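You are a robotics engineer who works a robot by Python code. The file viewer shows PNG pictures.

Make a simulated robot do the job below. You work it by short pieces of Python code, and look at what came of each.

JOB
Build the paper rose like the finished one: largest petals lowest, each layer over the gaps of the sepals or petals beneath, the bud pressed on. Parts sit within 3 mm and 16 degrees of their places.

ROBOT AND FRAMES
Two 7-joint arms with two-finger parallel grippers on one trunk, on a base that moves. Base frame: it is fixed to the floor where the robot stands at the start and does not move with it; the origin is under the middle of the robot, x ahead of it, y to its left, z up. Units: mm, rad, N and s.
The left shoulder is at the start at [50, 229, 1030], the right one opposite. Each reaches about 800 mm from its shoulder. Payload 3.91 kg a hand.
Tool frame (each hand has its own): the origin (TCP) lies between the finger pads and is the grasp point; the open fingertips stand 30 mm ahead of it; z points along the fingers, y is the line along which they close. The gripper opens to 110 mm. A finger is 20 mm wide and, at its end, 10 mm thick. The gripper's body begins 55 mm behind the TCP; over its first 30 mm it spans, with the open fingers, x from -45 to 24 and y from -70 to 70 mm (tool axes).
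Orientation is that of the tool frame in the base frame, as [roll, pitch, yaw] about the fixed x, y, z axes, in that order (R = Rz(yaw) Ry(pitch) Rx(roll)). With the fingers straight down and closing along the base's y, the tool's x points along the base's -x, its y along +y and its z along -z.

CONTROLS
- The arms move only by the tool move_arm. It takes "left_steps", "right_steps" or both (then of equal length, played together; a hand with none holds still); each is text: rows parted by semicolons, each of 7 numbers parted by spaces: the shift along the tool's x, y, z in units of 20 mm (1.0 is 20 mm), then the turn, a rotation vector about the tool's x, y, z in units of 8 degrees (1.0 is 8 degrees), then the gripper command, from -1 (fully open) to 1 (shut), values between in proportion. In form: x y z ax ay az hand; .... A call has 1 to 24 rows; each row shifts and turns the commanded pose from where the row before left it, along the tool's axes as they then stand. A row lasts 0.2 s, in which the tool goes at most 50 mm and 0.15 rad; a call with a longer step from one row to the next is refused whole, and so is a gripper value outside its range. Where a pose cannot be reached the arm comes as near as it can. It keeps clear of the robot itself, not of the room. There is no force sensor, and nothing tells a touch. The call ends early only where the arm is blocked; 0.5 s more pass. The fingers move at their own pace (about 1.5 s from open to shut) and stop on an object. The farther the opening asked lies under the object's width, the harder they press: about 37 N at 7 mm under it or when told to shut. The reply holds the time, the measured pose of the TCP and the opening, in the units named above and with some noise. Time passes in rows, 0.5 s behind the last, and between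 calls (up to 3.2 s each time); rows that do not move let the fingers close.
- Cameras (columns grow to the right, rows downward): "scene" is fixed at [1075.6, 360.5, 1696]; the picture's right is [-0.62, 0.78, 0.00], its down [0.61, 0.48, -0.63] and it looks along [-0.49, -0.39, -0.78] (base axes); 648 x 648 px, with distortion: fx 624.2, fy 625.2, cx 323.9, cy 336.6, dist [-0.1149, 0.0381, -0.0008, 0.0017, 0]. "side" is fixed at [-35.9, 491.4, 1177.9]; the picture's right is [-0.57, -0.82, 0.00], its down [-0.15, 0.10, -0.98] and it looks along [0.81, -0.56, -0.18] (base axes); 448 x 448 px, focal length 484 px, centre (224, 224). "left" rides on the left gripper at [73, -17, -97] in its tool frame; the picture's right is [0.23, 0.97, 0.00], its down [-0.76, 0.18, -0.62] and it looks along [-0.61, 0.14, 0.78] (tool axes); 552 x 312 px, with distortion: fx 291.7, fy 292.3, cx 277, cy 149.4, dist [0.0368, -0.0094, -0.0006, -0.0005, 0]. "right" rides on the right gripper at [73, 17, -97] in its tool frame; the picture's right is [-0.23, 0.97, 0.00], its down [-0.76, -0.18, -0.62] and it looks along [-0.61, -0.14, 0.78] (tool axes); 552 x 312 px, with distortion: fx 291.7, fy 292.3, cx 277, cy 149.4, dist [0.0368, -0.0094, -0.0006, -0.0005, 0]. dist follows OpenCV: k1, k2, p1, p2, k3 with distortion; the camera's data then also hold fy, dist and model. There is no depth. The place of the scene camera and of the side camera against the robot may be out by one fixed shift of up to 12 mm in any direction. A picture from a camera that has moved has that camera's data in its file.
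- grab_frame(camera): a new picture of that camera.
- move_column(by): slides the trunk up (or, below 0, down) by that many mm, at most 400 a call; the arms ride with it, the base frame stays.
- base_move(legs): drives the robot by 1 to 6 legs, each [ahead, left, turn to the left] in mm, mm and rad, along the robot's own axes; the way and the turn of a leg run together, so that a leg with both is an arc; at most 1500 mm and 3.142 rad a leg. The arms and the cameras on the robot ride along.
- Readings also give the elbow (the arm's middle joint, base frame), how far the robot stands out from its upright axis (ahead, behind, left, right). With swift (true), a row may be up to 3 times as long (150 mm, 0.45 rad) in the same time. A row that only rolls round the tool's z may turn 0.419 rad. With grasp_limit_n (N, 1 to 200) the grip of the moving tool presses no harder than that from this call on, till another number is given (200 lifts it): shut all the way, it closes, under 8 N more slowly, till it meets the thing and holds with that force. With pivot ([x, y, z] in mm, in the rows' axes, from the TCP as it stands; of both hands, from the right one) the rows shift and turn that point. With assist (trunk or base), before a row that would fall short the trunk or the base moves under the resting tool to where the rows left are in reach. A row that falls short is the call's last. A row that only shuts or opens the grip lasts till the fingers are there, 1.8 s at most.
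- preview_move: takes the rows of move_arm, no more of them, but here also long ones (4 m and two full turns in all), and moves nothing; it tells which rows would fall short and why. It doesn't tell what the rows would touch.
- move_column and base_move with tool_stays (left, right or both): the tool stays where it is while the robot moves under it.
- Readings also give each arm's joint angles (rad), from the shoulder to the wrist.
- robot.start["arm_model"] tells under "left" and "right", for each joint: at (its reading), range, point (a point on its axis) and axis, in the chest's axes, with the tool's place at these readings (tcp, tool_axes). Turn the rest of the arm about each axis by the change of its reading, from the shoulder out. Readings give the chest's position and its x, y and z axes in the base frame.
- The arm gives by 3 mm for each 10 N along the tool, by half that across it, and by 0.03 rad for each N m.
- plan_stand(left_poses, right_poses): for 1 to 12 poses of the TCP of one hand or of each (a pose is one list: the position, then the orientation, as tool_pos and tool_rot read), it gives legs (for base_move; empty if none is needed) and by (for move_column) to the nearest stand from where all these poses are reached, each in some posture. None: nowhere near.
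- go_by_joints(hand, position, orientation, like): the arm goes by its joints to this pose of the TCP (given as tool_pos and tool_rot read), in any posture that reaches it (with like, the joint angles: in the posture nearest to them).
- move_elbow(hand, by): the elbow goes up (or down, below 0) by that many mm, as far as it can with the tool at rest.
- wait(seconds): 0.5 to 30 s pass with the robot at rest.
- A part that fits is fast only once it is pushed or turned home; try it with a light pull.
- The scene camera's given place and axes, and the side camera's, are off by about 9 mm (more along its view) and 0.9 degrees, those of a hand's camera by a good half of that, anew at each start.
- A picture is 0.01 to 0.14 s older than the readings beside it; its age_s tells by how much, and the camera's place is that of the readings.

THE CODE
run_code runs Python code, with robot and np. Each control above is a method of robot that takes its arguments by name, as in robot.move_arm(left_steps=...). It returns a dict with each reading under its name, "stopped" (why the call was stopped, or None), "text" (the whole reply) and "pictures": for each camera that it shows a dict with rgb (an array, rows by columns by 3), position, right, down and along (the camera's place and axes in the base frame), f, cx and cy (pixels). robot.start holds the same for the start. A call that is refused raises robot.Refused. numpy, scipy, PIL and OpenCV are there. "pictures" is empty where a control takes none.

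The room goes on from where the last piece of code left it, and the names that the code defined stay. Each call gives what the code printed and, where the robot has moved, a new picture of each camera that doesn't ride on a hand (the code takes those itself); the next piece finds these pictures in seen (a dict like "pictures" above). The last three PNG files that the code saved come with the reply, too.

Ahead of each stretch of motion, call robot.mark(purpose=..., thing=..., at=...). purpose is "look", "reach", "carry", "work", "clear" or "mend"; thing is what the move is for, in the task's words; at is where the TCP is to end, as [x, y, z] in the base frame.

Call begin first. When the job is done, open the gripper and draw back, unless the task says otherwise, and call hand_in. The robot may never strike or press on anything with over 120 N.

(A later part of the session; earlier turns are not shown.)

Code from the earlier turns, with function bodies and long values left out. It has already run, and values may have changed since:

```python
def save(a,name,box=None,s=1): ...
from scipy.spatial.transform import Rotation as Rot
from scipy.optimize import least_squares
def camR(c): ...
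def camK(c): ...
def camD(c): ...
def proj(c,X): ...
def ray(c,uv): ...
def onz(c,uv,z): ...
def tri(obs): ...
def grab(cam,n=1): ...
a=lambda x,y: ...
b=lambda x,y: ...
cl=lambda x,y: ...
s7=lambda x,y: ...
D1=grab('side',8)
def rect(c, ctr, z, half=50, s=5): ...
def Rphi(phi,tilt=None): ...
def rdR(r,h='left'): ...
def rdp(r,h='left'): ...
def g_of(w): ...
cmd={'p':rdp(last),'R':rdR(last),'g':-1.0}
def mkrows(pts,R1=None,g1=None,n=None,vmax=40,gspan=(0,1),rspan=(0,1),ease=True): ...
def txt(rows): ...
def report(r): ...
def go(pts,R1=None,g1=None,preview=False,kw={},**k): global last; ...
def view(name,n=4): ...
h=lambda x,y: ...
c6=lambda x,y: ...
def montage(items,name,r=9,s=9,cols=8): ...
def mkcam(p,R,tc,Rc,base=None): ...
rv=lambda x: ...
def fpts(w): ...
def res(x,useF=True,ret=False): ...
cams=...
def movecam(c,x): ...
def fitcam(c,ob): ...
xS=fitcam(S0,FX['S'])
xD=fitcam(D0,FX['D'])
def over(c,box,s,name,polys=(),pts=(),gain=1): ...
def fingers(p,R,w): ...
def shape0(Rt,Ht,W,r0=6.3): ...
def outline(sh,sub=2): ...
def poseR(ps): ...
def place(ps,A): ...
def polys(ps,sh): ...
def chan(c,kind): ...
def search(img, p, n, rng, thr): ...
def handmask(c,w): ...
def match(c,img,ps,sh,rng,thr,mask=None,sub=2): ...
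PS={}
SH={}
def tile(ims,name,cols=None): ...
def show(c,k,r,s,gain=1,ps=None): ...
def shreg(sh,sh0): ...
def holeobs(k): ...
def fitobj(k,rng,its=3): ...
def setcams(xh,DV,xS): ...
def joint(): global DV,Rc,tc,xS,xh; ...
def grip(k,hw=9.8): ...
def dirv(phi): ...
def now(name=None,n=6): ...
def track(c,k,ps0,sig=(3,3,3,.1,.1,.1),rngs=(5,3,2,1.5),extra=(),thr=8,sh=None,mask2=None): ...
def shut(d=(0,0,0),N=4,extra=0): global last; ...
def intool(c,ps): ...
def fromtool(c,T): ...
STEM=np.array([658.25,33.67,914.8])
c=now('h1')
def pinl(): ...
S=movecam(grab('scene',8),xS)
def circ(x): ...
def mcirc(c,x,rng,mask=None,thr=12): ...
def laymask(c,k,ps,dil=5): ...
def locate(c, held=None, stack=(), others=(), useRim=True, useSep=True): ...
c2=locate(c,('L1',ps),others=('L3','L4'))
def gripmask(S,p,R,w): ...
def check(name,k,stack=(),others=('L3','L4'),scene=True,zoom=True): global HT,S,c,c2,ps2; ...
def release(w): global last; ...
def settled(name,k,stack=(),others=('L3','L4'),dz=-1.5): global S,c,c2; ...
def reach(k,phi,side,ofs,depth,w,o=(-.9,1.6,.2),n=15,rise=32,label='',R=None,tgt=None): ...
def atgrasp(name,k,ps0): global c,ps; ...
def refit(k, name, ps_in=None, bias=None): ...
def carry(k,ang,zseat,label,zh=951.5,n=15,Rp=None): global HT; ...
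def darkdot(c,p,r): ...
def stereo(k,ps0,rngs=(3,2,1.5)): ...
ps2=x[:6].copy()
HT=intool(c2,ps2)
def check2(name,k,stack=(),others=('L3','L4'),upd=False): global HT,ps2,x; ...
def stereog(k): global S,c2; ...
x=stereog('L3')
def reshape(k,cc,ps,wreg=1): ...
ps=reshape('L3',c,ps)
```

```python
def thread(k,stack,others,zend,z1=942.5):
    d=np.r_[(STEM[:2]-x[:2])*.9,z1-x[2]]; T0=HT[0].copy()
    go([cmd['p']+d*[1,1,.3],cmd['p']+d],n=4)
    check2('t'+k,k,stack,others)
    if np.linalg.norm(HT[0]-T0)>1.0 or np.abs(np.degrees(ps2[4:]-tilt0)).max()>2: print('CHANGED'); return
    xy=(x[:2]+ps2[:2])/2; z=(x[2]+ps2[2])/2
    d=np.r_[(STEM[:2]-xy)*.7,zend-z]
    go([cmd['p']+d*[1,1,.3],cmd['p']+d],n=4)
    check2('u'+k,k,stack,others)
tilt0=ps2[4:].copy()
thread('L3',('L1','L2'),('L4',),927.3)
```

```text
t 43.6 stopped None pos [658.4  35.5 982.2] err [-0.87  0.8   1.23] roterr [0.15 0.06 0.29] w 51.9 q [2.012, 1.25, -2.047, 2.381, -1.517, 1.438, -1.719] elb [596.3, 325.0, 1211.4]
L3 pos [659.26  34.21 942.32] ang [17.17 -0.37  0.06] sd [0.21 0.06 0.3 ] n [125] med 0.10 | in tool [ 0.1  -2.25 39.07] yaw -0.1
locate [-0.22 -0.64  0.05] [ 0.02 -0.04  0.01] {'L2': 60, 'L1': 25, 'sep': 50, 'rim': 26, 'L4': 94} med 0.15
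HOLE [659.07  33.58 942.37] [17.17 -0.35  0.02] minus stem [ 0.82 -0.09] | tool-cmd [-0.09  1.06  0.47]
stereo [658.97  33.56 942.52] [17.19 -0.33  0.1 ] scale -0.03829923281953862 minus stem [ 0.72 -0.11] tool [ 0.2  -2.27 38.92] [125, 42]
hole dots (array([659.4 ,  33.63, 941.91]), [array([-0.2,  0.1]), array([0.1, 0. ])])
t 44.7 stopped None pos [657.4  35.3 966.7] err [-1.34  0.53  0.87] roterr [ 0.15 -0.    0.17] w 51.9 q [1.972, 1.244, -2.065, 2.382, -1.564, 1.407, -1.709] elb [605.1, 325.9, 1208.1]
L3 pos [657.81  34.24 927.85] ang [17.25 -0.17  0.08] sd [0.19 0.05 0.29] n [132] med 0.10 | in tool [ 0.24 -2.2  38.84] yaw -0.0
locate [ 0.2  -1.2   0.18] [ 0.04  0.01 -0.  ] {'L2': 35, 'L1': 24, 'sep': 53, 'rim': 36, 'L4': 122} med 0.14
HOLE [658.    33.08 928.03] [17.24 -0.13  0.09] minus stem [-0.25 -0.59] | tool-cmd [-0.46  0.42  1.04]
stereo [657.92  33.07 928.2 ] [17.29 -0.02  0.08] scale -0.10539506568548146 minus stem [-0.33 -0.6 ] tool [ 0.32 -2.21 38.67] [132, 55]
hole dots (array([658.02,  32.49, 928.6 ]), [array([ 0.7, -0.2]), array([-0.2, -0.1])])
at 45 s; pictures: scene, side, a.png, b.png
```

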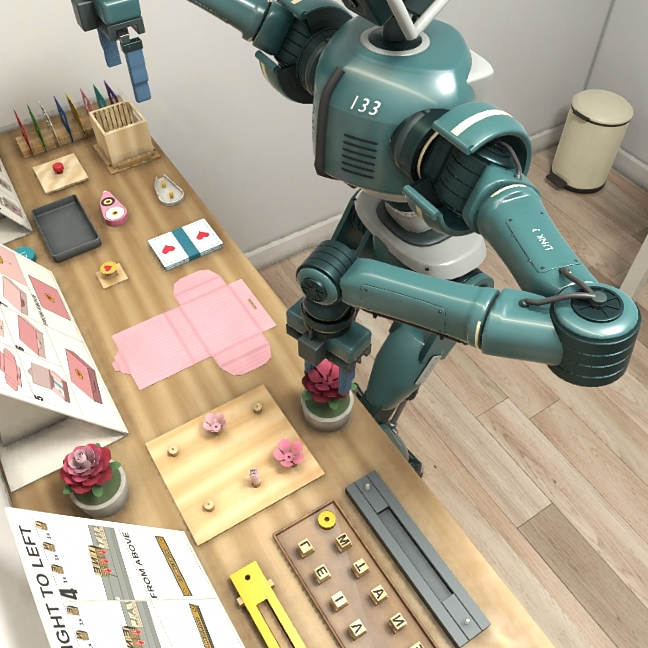

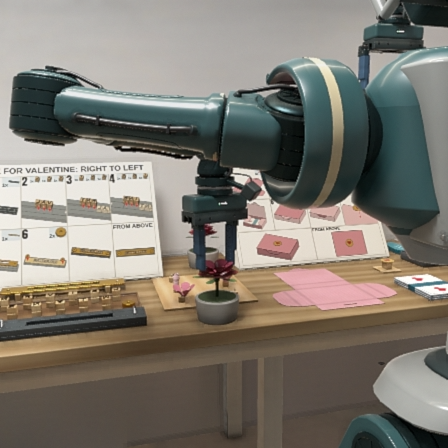

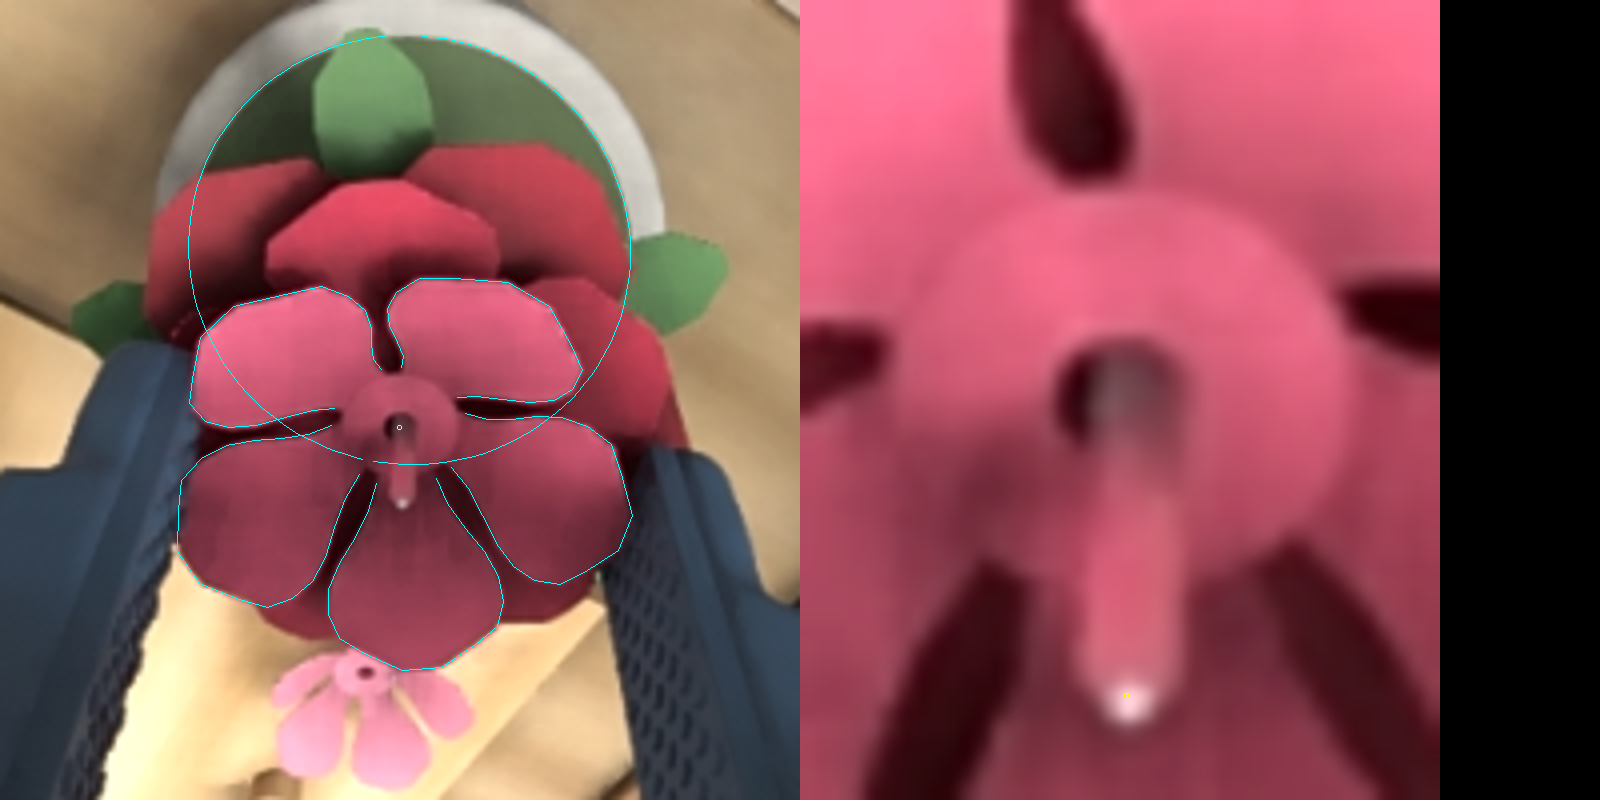

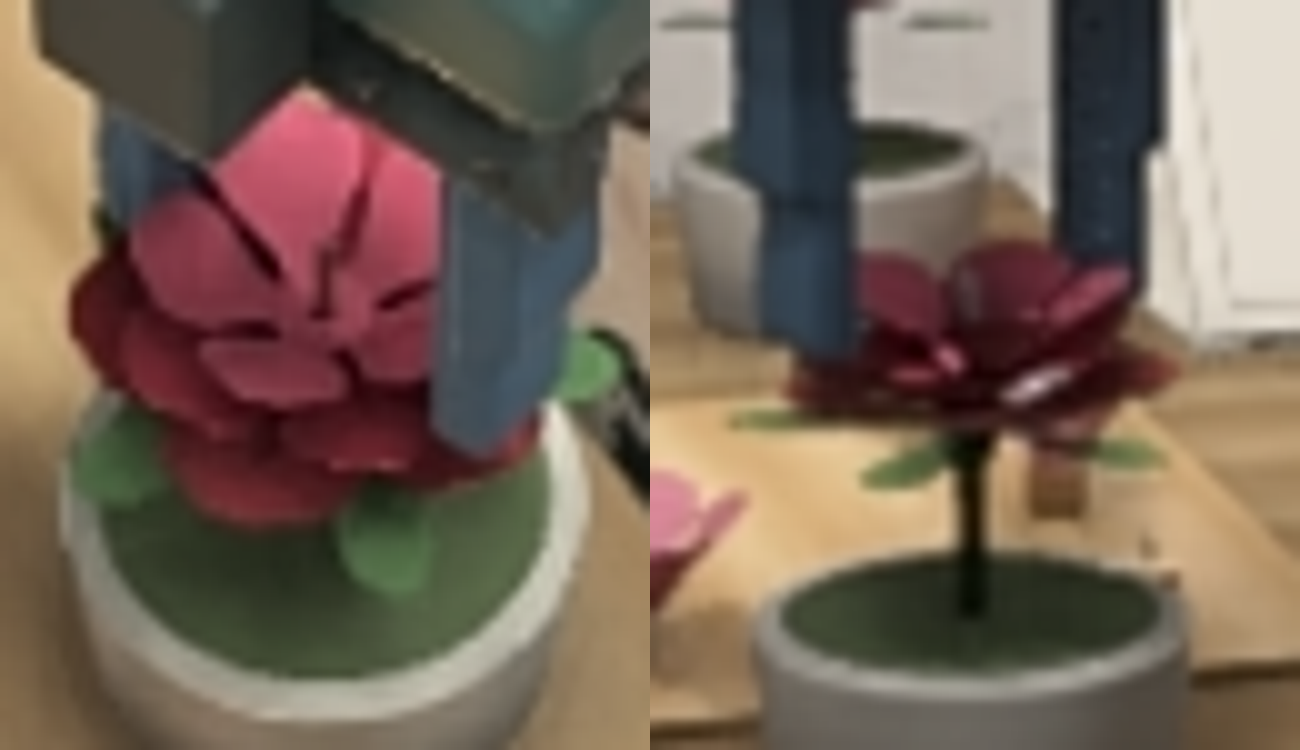

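```python
robot.mark(purpose='clear',thing='third petal layer',at=[659,35,997])
release(61)
p_=settled('s3','L3',('L1','L2'),others=('L4',)); x=stereo('L3',p_); PS['L3']=x[:6].copy()
S=movecam(grab('scene',12),xS); D=movecam(grab('side',12),xD)
def crop(cc,X,r,s):
    q=proj(cc,X)[0].round().astype(int); return over(cc,(q[0]-r,q[1]-r,q[0]+r,q[1]+r),s,None)
X=PS['L4'][:3]
tile([crop(S,X,20,13),crop(D,X,20,13),crop(cams['v2'],X,26,10),crop(cams['v1'],X,20,13),crop(cams['s1'],X,26,10),crop(cams['v0'],X,13,20)],'c.png',3)
```

```text
t 45.2 stopped None pos [657.4  35.3 966.6] err [-1.34  0.53  0.77] roterr [ 0.15 -0.    0.17] w 60.8 q [1.972, 1.244, -2.065, 2.382, -1.564, 1.407, -1.709] elb [605.1, 325.9, 1208.1]
L3 pos [657.81  34.36 926.45] ang [17.49 -0.25  0.2 ] sd [0.14 0.05 0.22] n [154] med 0.12 | in tool [ 0.21 -2.09 40.17] yaw 0.2
locate [ 0.11 -1.22 -0.09] [ 0.04 -0.01 -0.01] {'L2': 41, 'L1': 25, 'sep': 50, 'rim': 36, 'L4': 129} med 0.13
L3 pos [657.75  33.14 926.65] ang [17.48 -0.2   0.31] sd [0.09 0.05 0.13] n [154, 64] med 0.16 | in tool [ 0.38 -2.12 39.89] yaw 0.2
SETTLED [657.75  33.14 926.65] 17.484118370783225 [-0.2   0.31]
stereo [657.81  33.15 926.61] [17.49 -0.17  0.17] scale -0.0829185827579429 minus stem [-0.44 -0.52] tool [ 0.33 -2.11 39.93] [154, 64]
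at 45 s; pictures: scene, side, a.png, b.png, c.png
```

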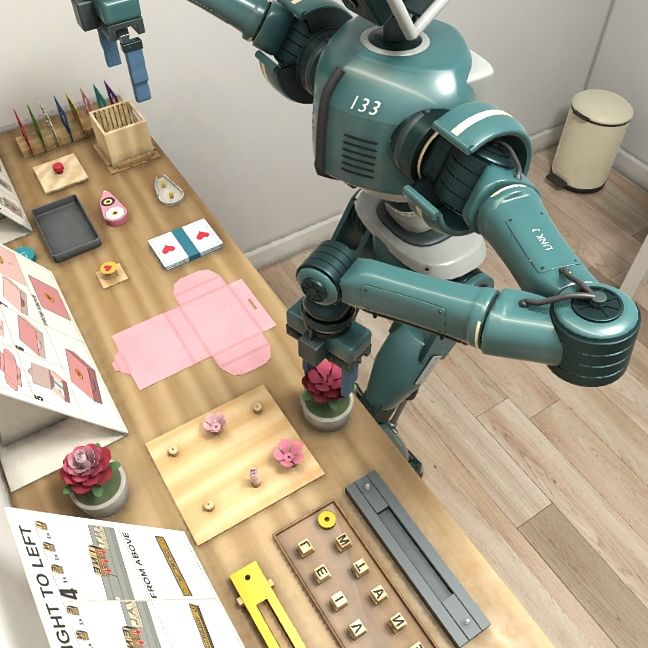

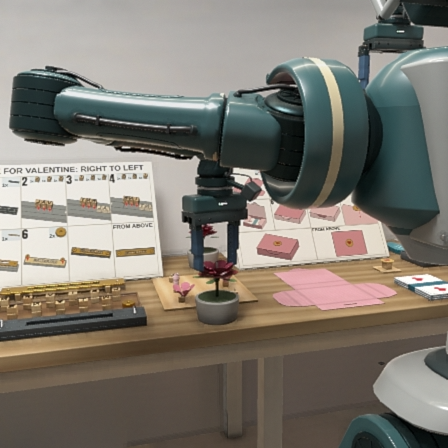

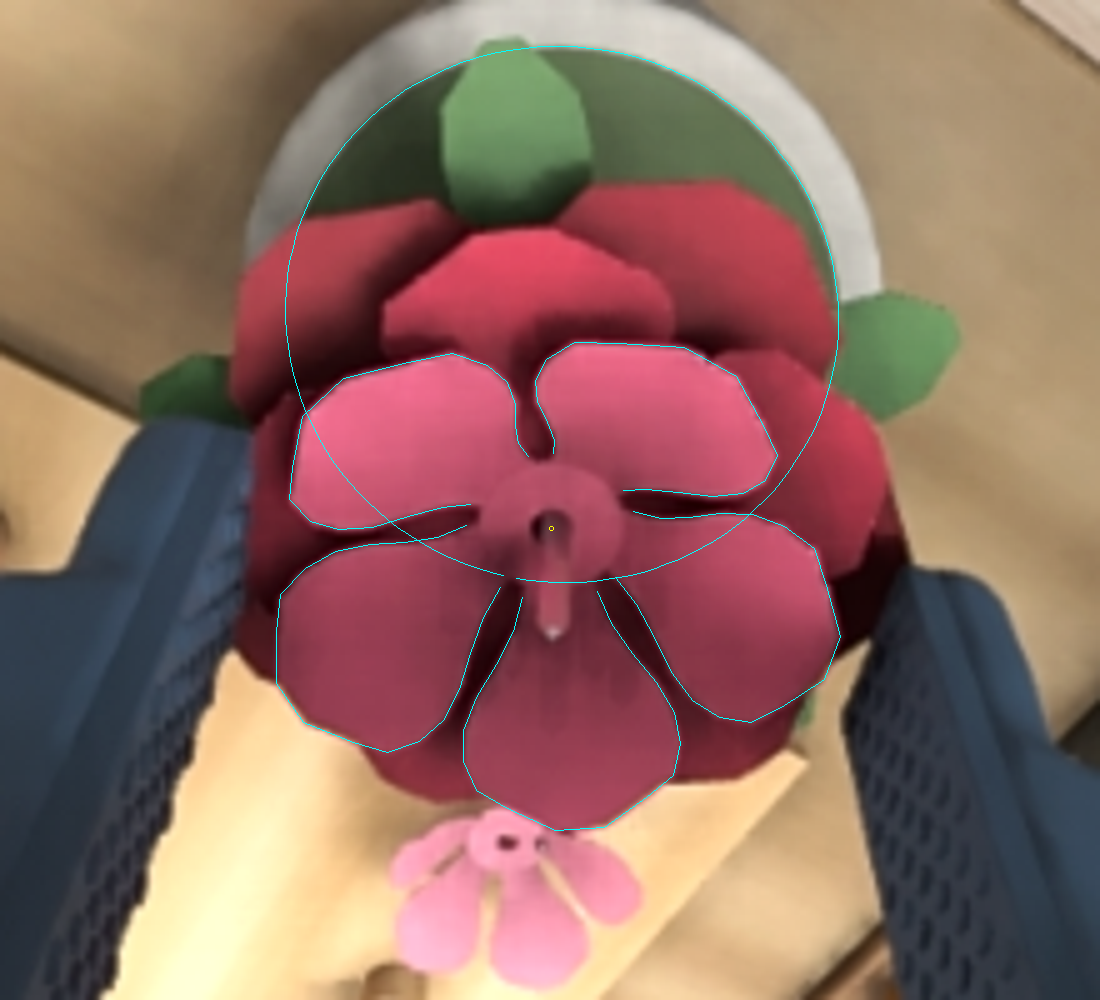

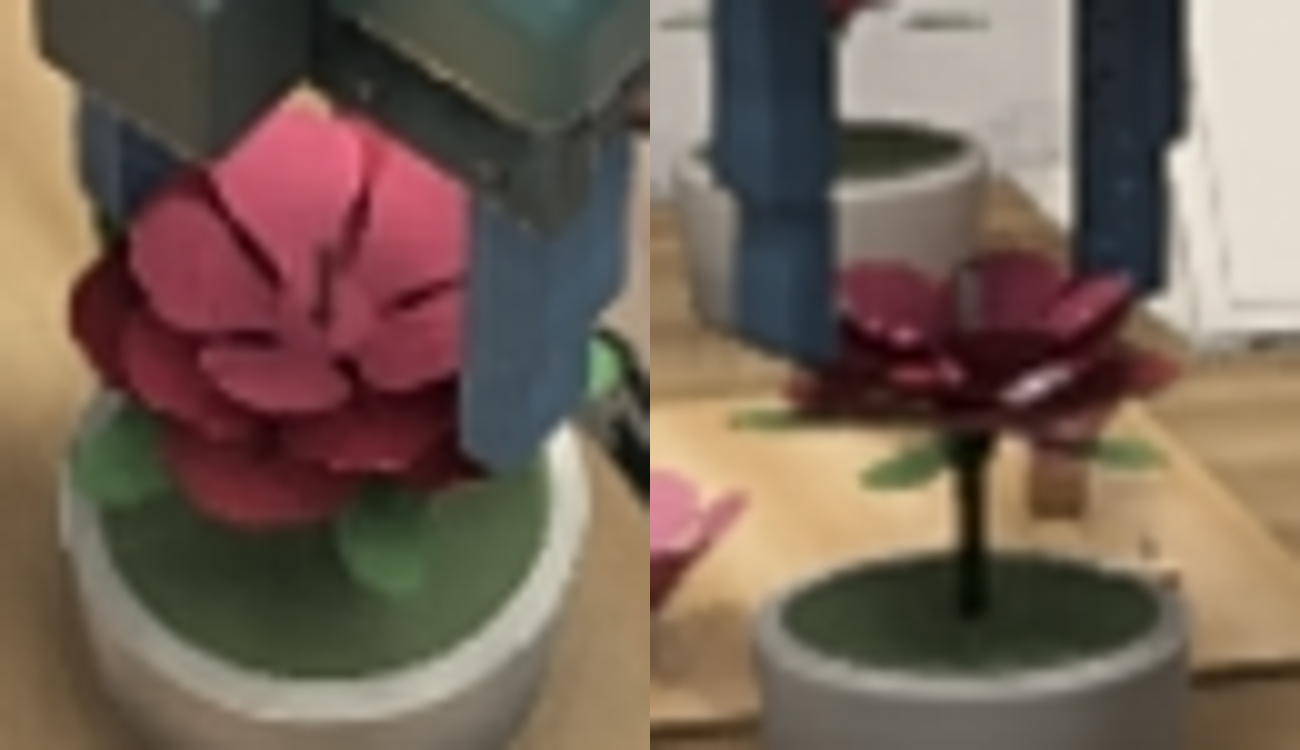

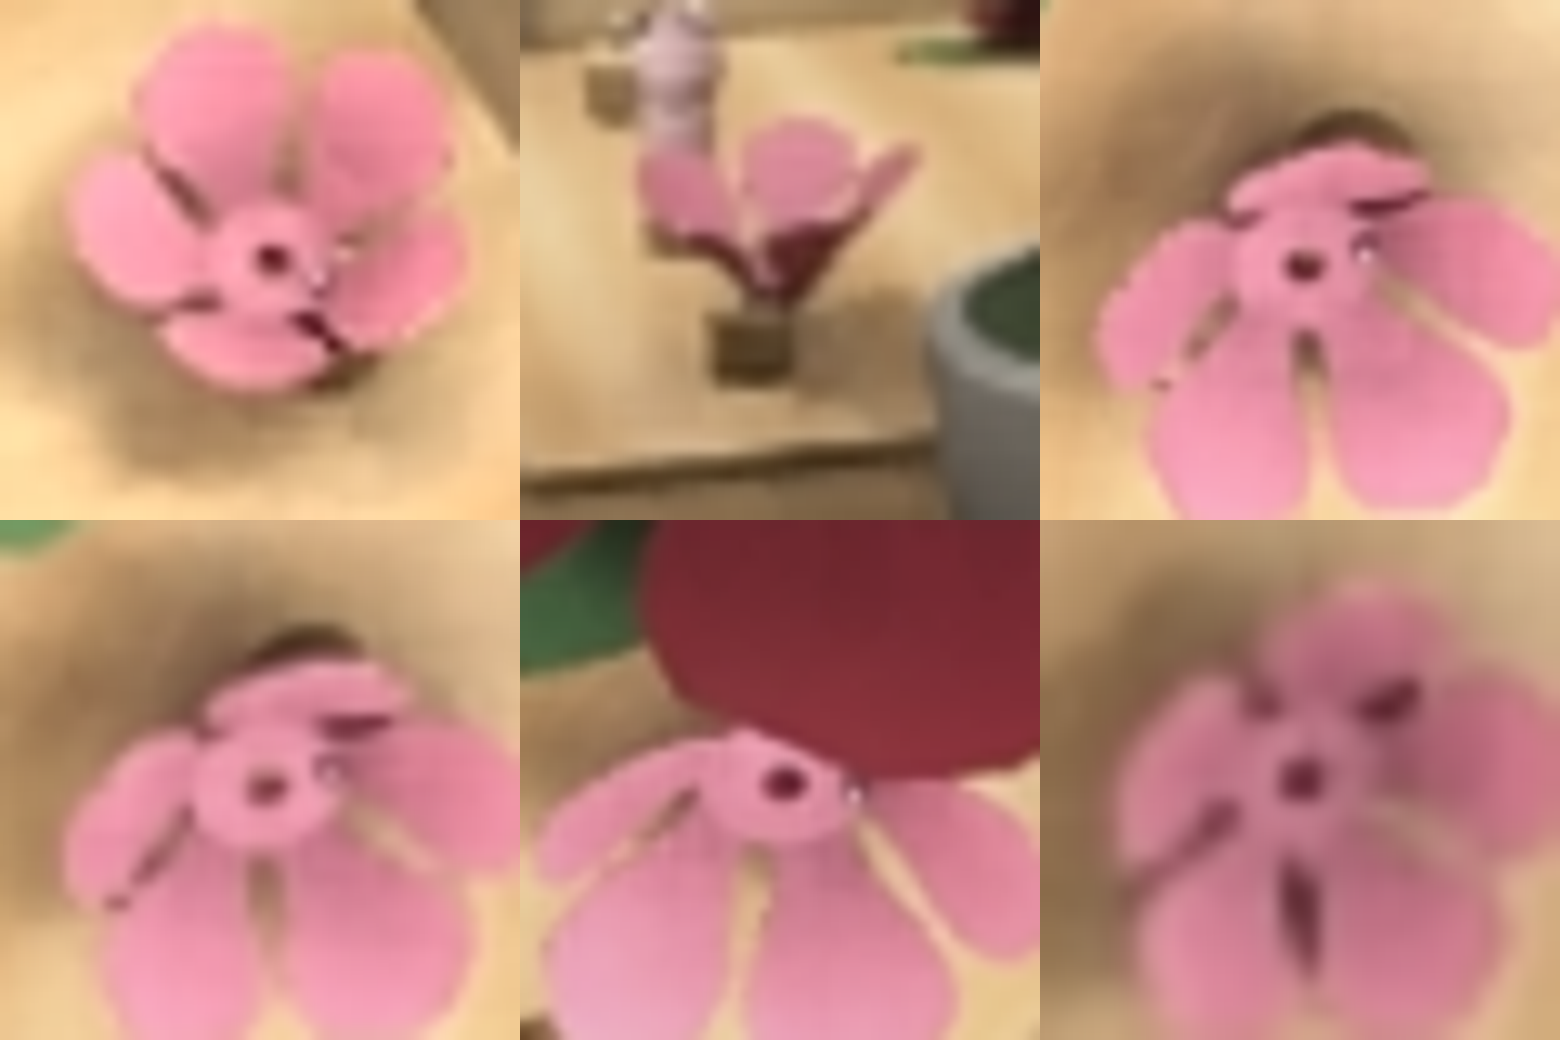

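```python
g_=grip('L4'); RL=rv([PS['L4'][4],PS['L4'][5],0]); R4=RL@Rphi(64.7)
tgt=PS['L4'][:3]-R4@np.array([0,1.75,30+g_[4]-4.3]); print(tgt,g_)
reach('L4',64.7,-1,0,0,54,o=(-.6,1.4,.4),n=12,rise=26,label='fourth petal layer',R=R4,tgt=tgt)
atgrasp('g4','L4',PS['L4']); print(np.degrees(Rot.from_matrix(intool(c,ps)[1]).as_euler('xyz')))
```

```text
[761.58  44.84 898.01] (np.float64(23.012143588035485), np.float64(15.716317735812096), np.float64(20.568067095407912), np.float64(7.416724982100733), np.float64(14.803638831082404), np.float64(20.568067095407912))
every row is in reach
t 48.0 stopped None pos [762.3  45.  897.1] err [ 0.12  1.56 -0.51] roterr [0.05 0.39 0.2 ] w 54.0 q [1.773, 1.155, -2.108, 1.963, -1.6, 1.143, -2.456] elb [625.6, 306.0, 1193.1]
L4 pos [762.79  43.71 857.66] ang [28.64 -5.33 -0.42] sd [0.24 0.13 0.27] n [170] med 0.83 | in tool [ 0.6   1.51 39.07] yaw -0.1
[179.23  -0.35 126.19]
at 48 s; pictures: scene, side, a.png
```

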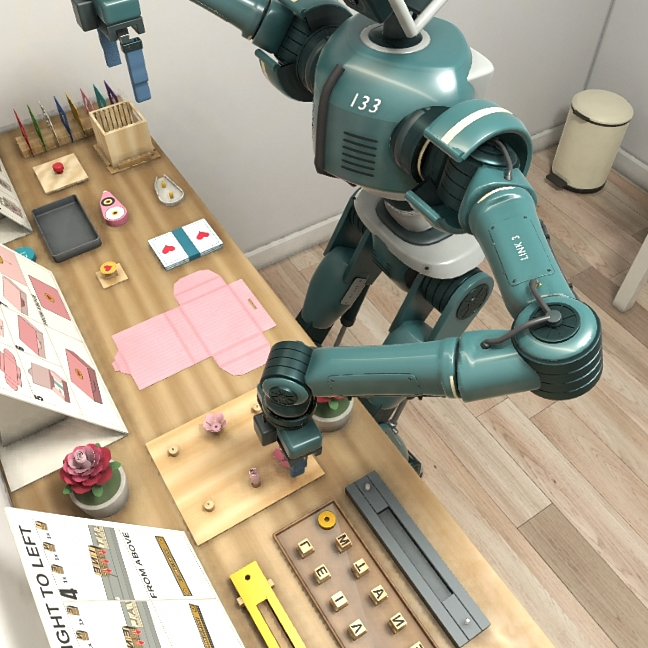

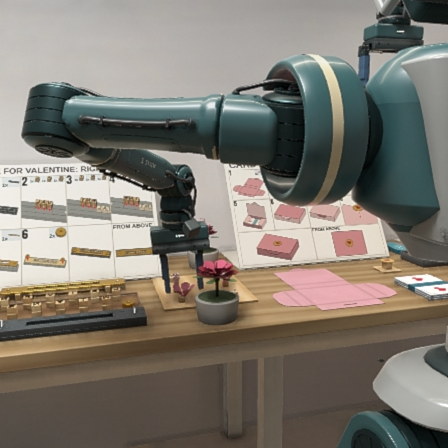

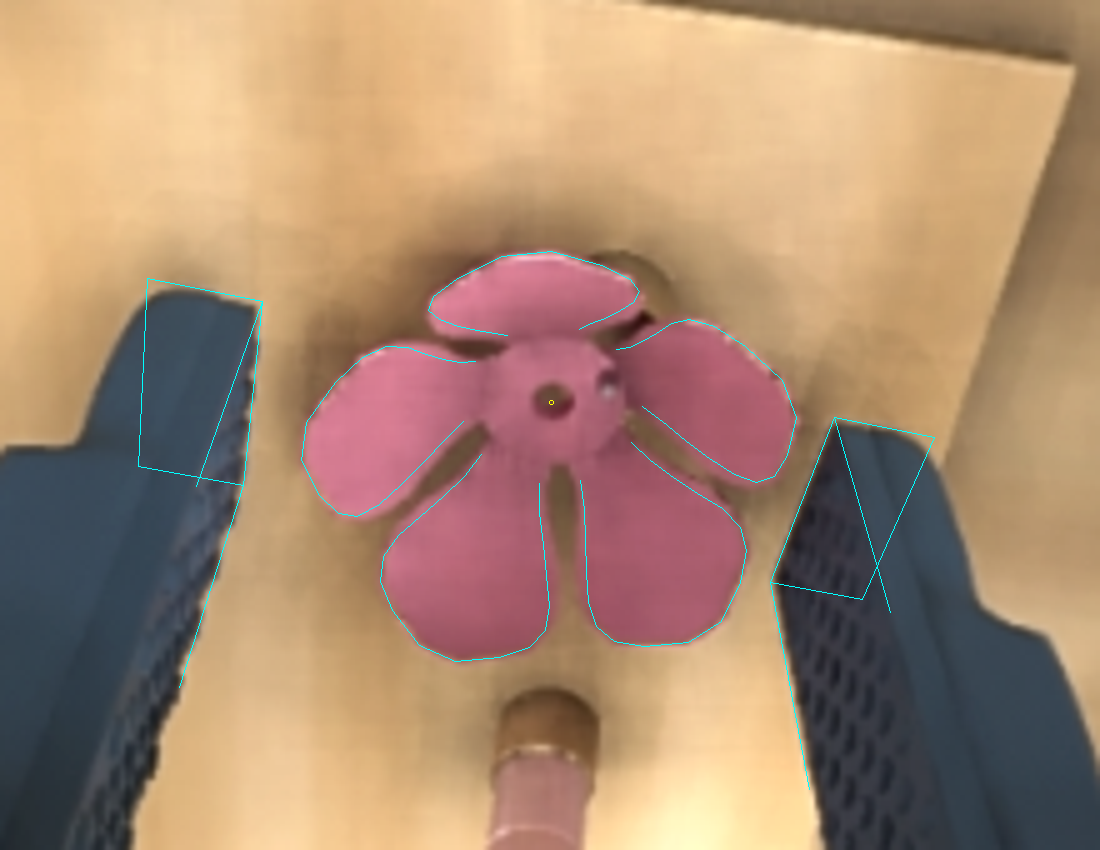

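```python
p_=ps.copy(); ps=reshape('L4',c,ps)
shut((.3,-.1,0),5)
atgrasp('g4b','L4',ps); print(np.degrees(Rot.from_matrix(intool(c,ps)[1]).as_euler('xyz')))
```

```text
reshape L4 [762.93  43.73 857.66] [28.75 -5.16 -0.67] med 0.06
[[ 8.17  9.78 11.37 13.04 15.01 17.08 19.23 20.94 23.03]
 [ 4.02  5.2   6.8   8.37  9.42  9.45  8.55  5.92  2.04]
 [ 1.18  3.77  6.36  8.74 10.77 12.46 13.74 14.66 15.57]]
t 49.3 stopped None pos [762.1  44.9 898.3] err [0.23 1.43 0.7 ] roterr [0.05 0.39 0.2 ] w 42.9 q [1.775, 1.157, -2.107, 1.965, -1.599, 1.147, -2.456] elb [623.5, 306.3, 1192.0]
L4 pos [762.85  43.58 857.91] ang [28.5  -5.29 -0.63] sd [0.17 0.08 0.25] n [147] med 0.05 | in tool [ 0.12  1.58 40.05] yaw -0.2
[179.16  -0.14 126.32]
at 49 s; pictures: scene, side, a.png
```

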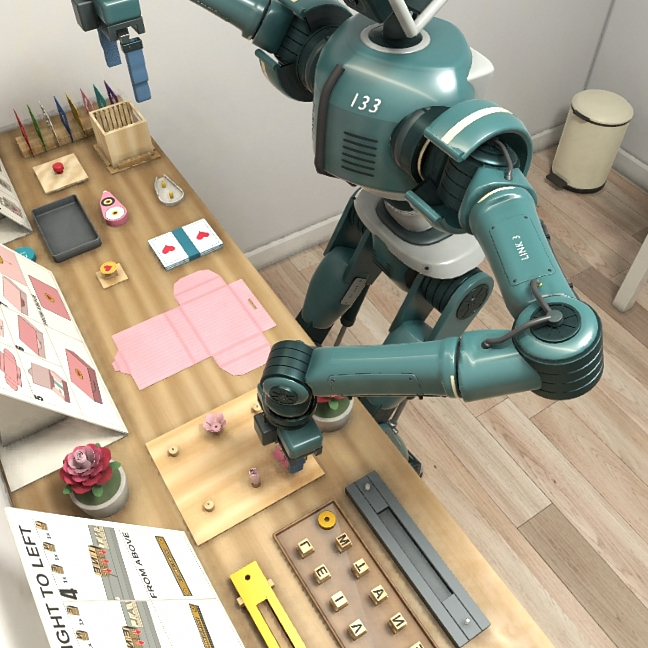

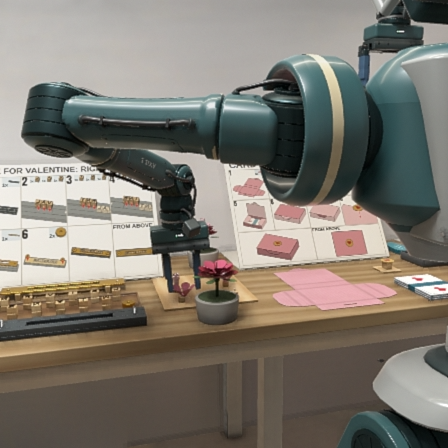

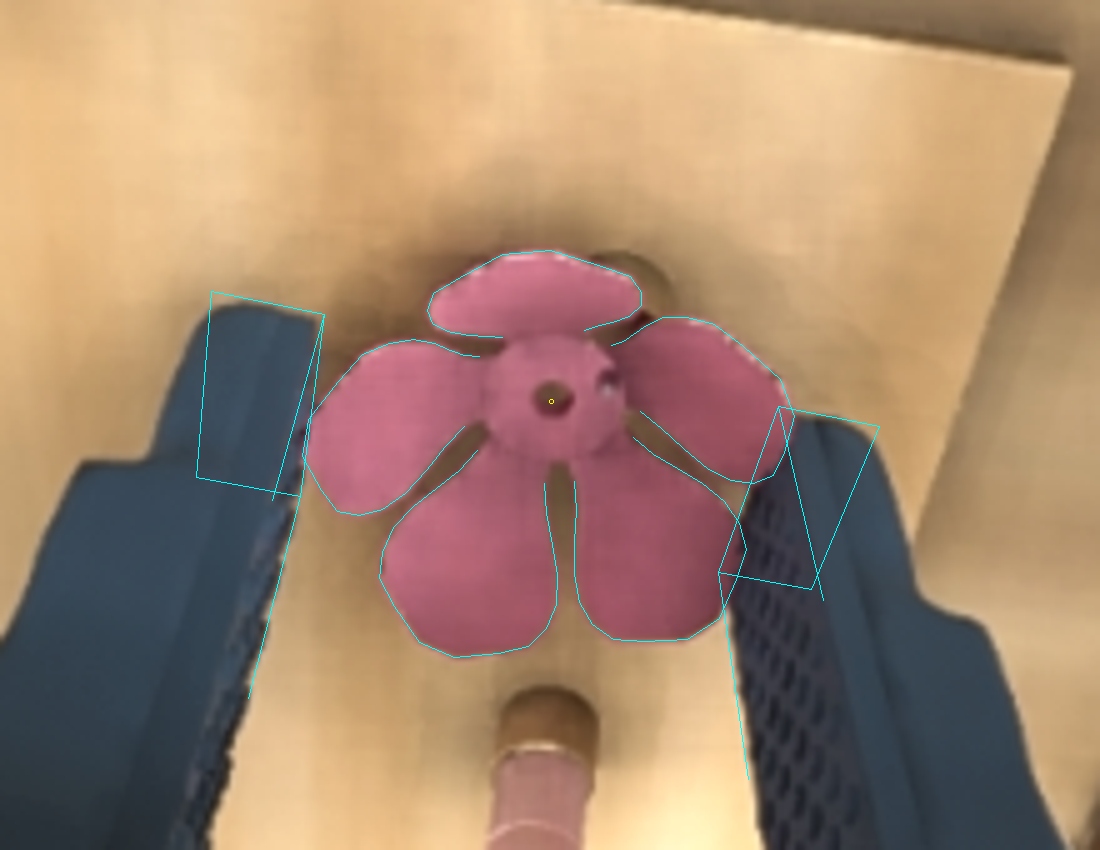

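```python
HT=intool(c,ps)
robot.mark(purpose='carry',thing='fourth petal layer',at=[658,32,972])
go([cmd['p']+[0,0,10]],n=4)
c=now('g4c'); ps=track(c,'L4',fromtool(c,HT)); print(np.degrees(Rot.from_matrix(intool(c,ps)[1]).as_euler('xyz')))
q=proj(c,ps[:3])[0].round().astype(int); over(c,(q[0]-110,max(0,q[1]-80),q[0]+110,max(0,q[1]-80)+170),5,'a.png',polys(ps,SH['L4']),[ps[:3]],1.1);
```

```text
t 51.1 stopped None pos [761.7  44.6 908.8] err [-0.17  1.13  1.2 ] roterr [-0.17  0.18  0.2 ] w 32.0 q [1.794, 1.171, -2.093, 1.979, -1.587, 1.171, -2.457] elb [620.1, 309.7, 1194.7]
L4 pos [764.32  41.42 868.76] ang [ 31.82 -11.74   3.15] sd [1.6  0.6  2.72] n [24] med 0.45 | in tool [-2.28  0.01 39.78] yaw 3.0
[175.82  -6.81 123.11]
at 51 s; pictures: scene, side, a.png
```

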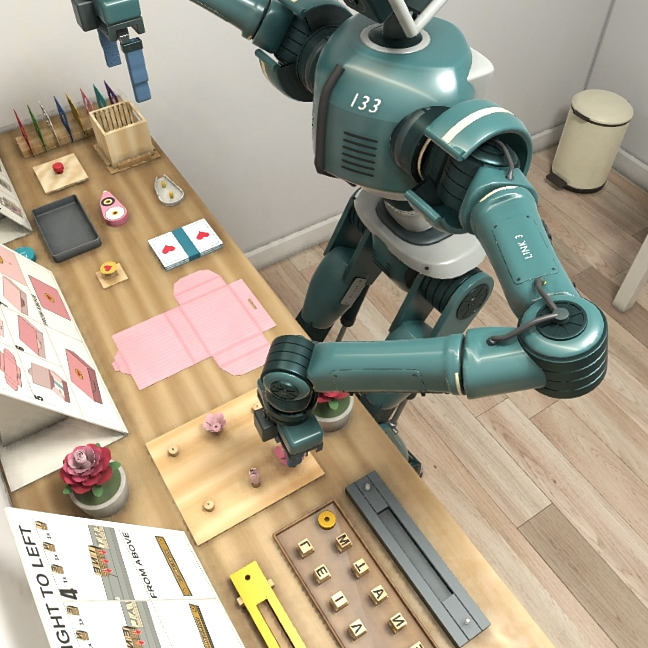

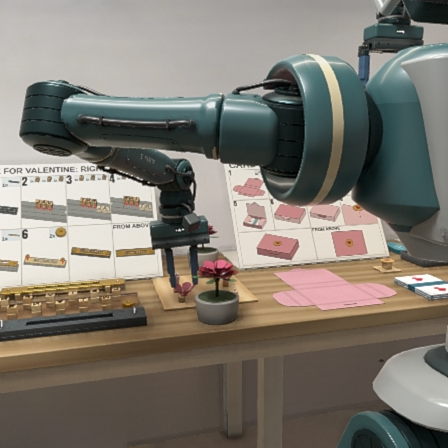

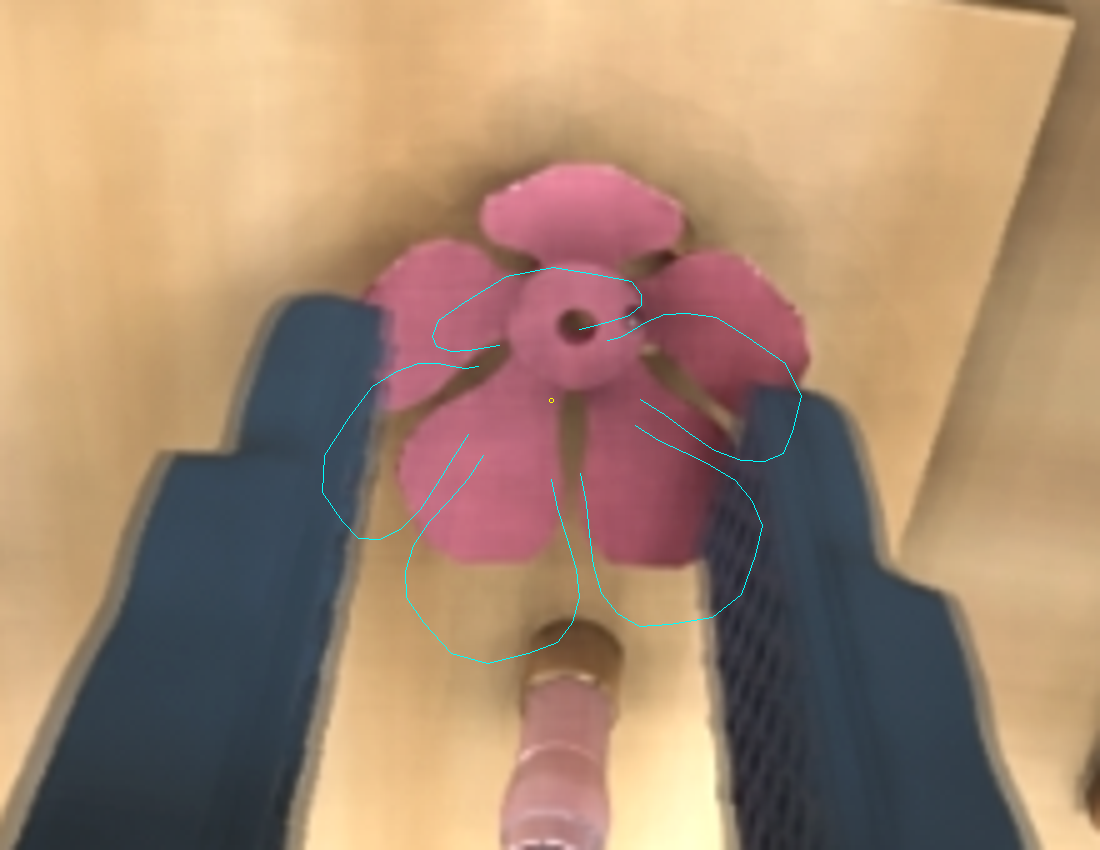

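```python
r=robot.grab_frame(camera='left'); print(r['text'],r.keys())
c=now('g4d'); c['mask']=handmask(c,0)|handmask(c,10)
cold=cams['g4c']; cold['mask']=handmask(cold,32)|handmask(cold,36)
p0=np.r_[762.0,43.5,858.5,np.radians(29),np.radians(-5),np.radians(-6)]
ps=track(cold,'L4',p0,rngs=(8,6,4,3,2,1.5))
S=movecam(grab('scene',12),xS); D=movecam(grab('side',12),xD)
q=proj(c,ps[:3])[0].round().astype(int)
tile([over(cold,(q[0]-60,q[1]-50,q[0]+60,q[1]+70),6,None,polys(ps,SH['L4']),[ps[:3]],1.1),over(c,(q[0]-60,q[1]-50,q[0]+60,q[1]+70),6,None)],'a.png')
q=proj(D,ps[:3])[0].round().astype(int)
tile([over(D,(q[0]-25,q[1]-30,q[0]+25,q[1]+20),14,None),over(movecam(D1,xD),(q[0]-25,q[1]-30,q[0]+25,q[1]+20),14,None)],'b.png')
tile([crop(cams['g4'],PS['L4'][:3],22,16),crop(cold,ps[:3],22,16)],'c.png')
```

```text
taken dict_keys(['stopped', 'text', 'taken', 'pictures'])
L4 pos [762.1   43.66 858.63] ang [21.42 -5.38 -3.17] sd [0.18 0.09 0.29] n [137] med 0.05 | in tool [ 1.1   1.79 49.68] yaw -7.4
at 53 s; pictures: a.png, b.png, c.png
```

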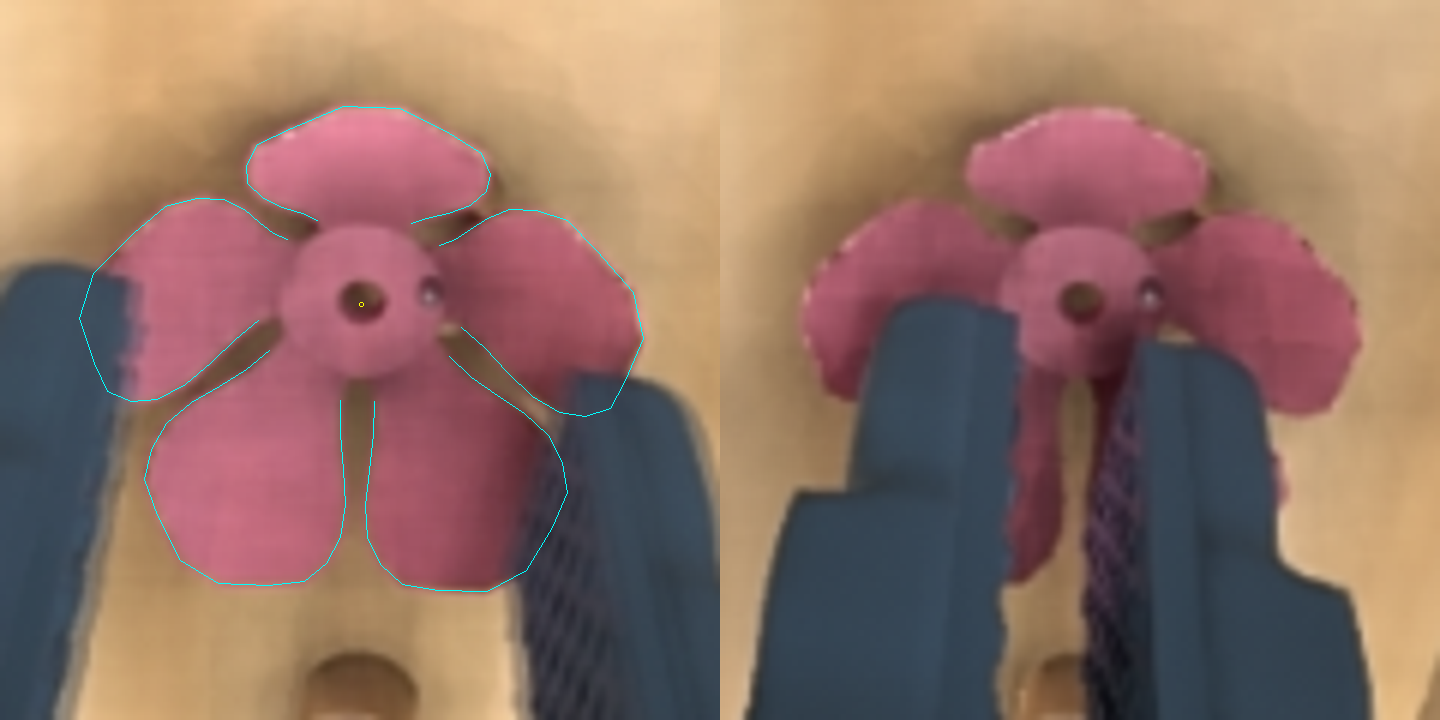

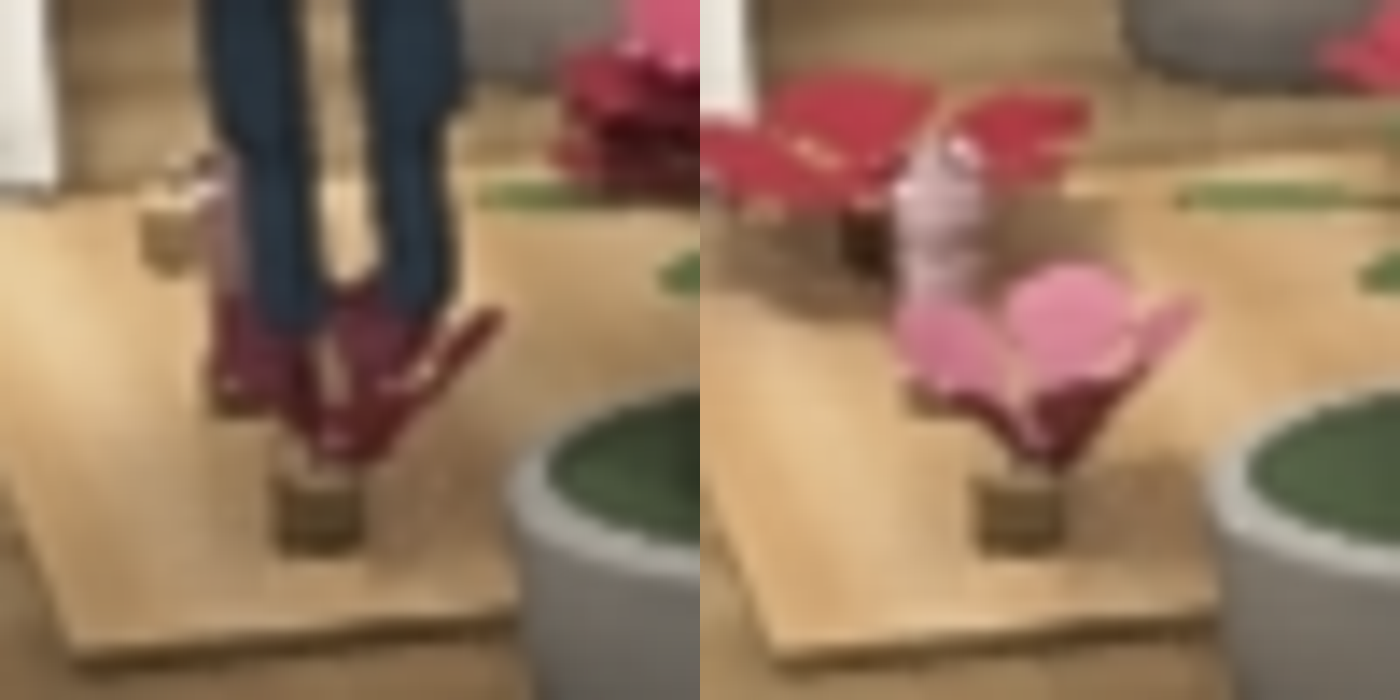

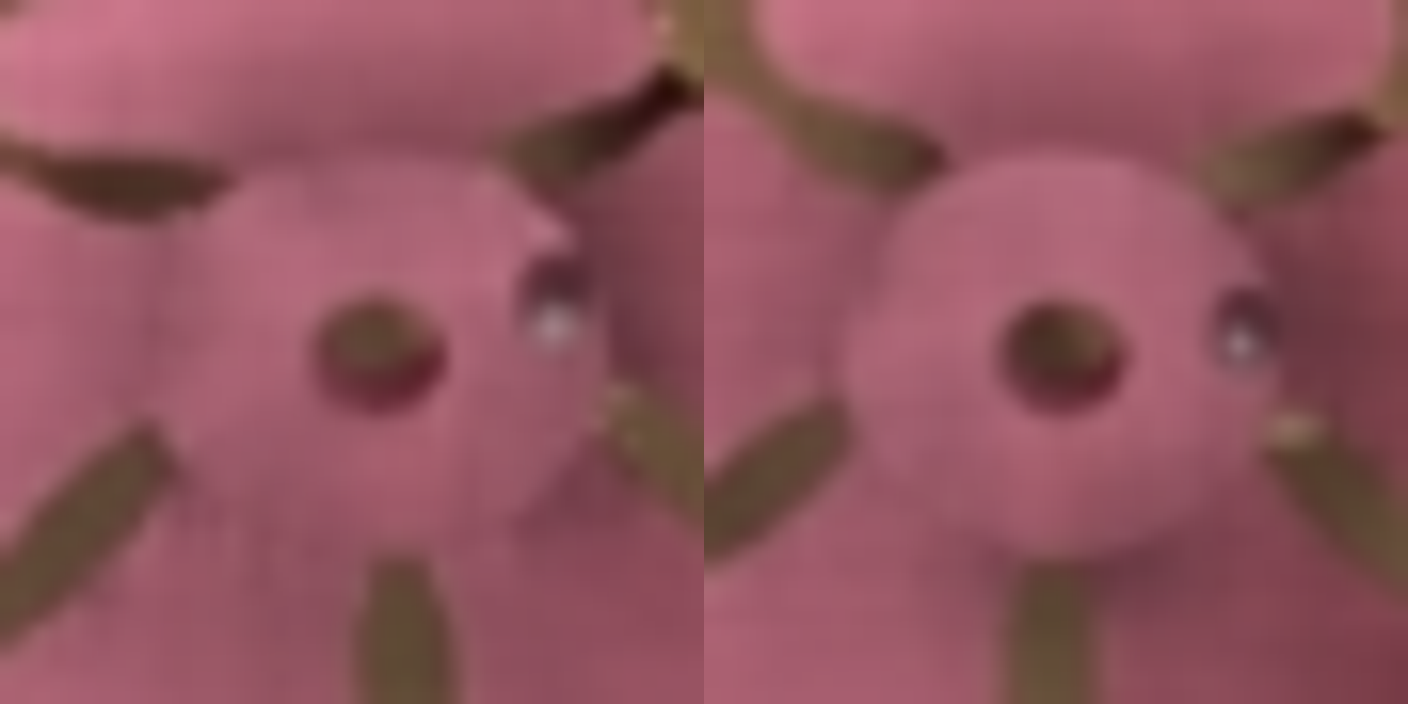

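```python
c['mask']=handmask(c,9); ps=track(c,'L4',ps); PS['L4']=ps.copy()
g_=grip('L4'); RL=rv([ps[4],ps[5],0]); R4=RL@Rphi(np.degrees(ps[3])+36)
tgt=ps[:3]-R4@np.array([0,1.6,30+g_[4]-6.5]); print(tgt)
robot.mark(purpose='mend',thing='fourth petal layer',at=[float(x) for x in tgt])
e=tgt-(c['p']-cmd['p']); print(c['p']-cmd['p'])
release(54)
go([e+R4@[0,0,-9],e],R4,n=5,rspan=(0,.5))
atgrasp('g4e','L4',PS['L4']); print(np.degrees(Rot.from_matrix(intool(c,ps)[1]).as_euler('xyz')))
```

```text
L4 pos [762.07  43.55 858.62] ang [21.2  -5.41 -2.97] sd [0.18 0.09 0.27] n [95] med 0.05 | in tool [ 1.03  1.67 49.67] yaw -7.6
[759.27  45.72 895.75]
[0.04 2.12 0.68]
t 53.9 stopped None pos [761.6  44.8 908.7] err [-0.27  1.33  1.1 ] roterr [-0.13  0.28  0.2 ] w 53.9 q [1.792, 1.173, -2.093, 1.979, -1.587, 1.169, -2.459] elb [620.1, 309.7, 1194.7]
t 55.2 stopped None pos [758.1  45.3 895. ] err [-1.13  1.7  -0.07] roterr [-0.17  0.16  0.12] w 53.9 q [1.761, 1.19, -2.103, 2.009, -1.667, 1.11, -2.553] elb [613.7, 312.0, 1188.0]
L4 pos [761.8   42.86 858.11] ang [21.45 -5.29 -3.19] sd [0.14 0.08 0.17] n [170] med 0.07 | in tool [-0.15  1.42 37.18] yaw 0.3
[-179.9     0.33  125.85]
at 55 s; pictures: scene, side, a.png
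```

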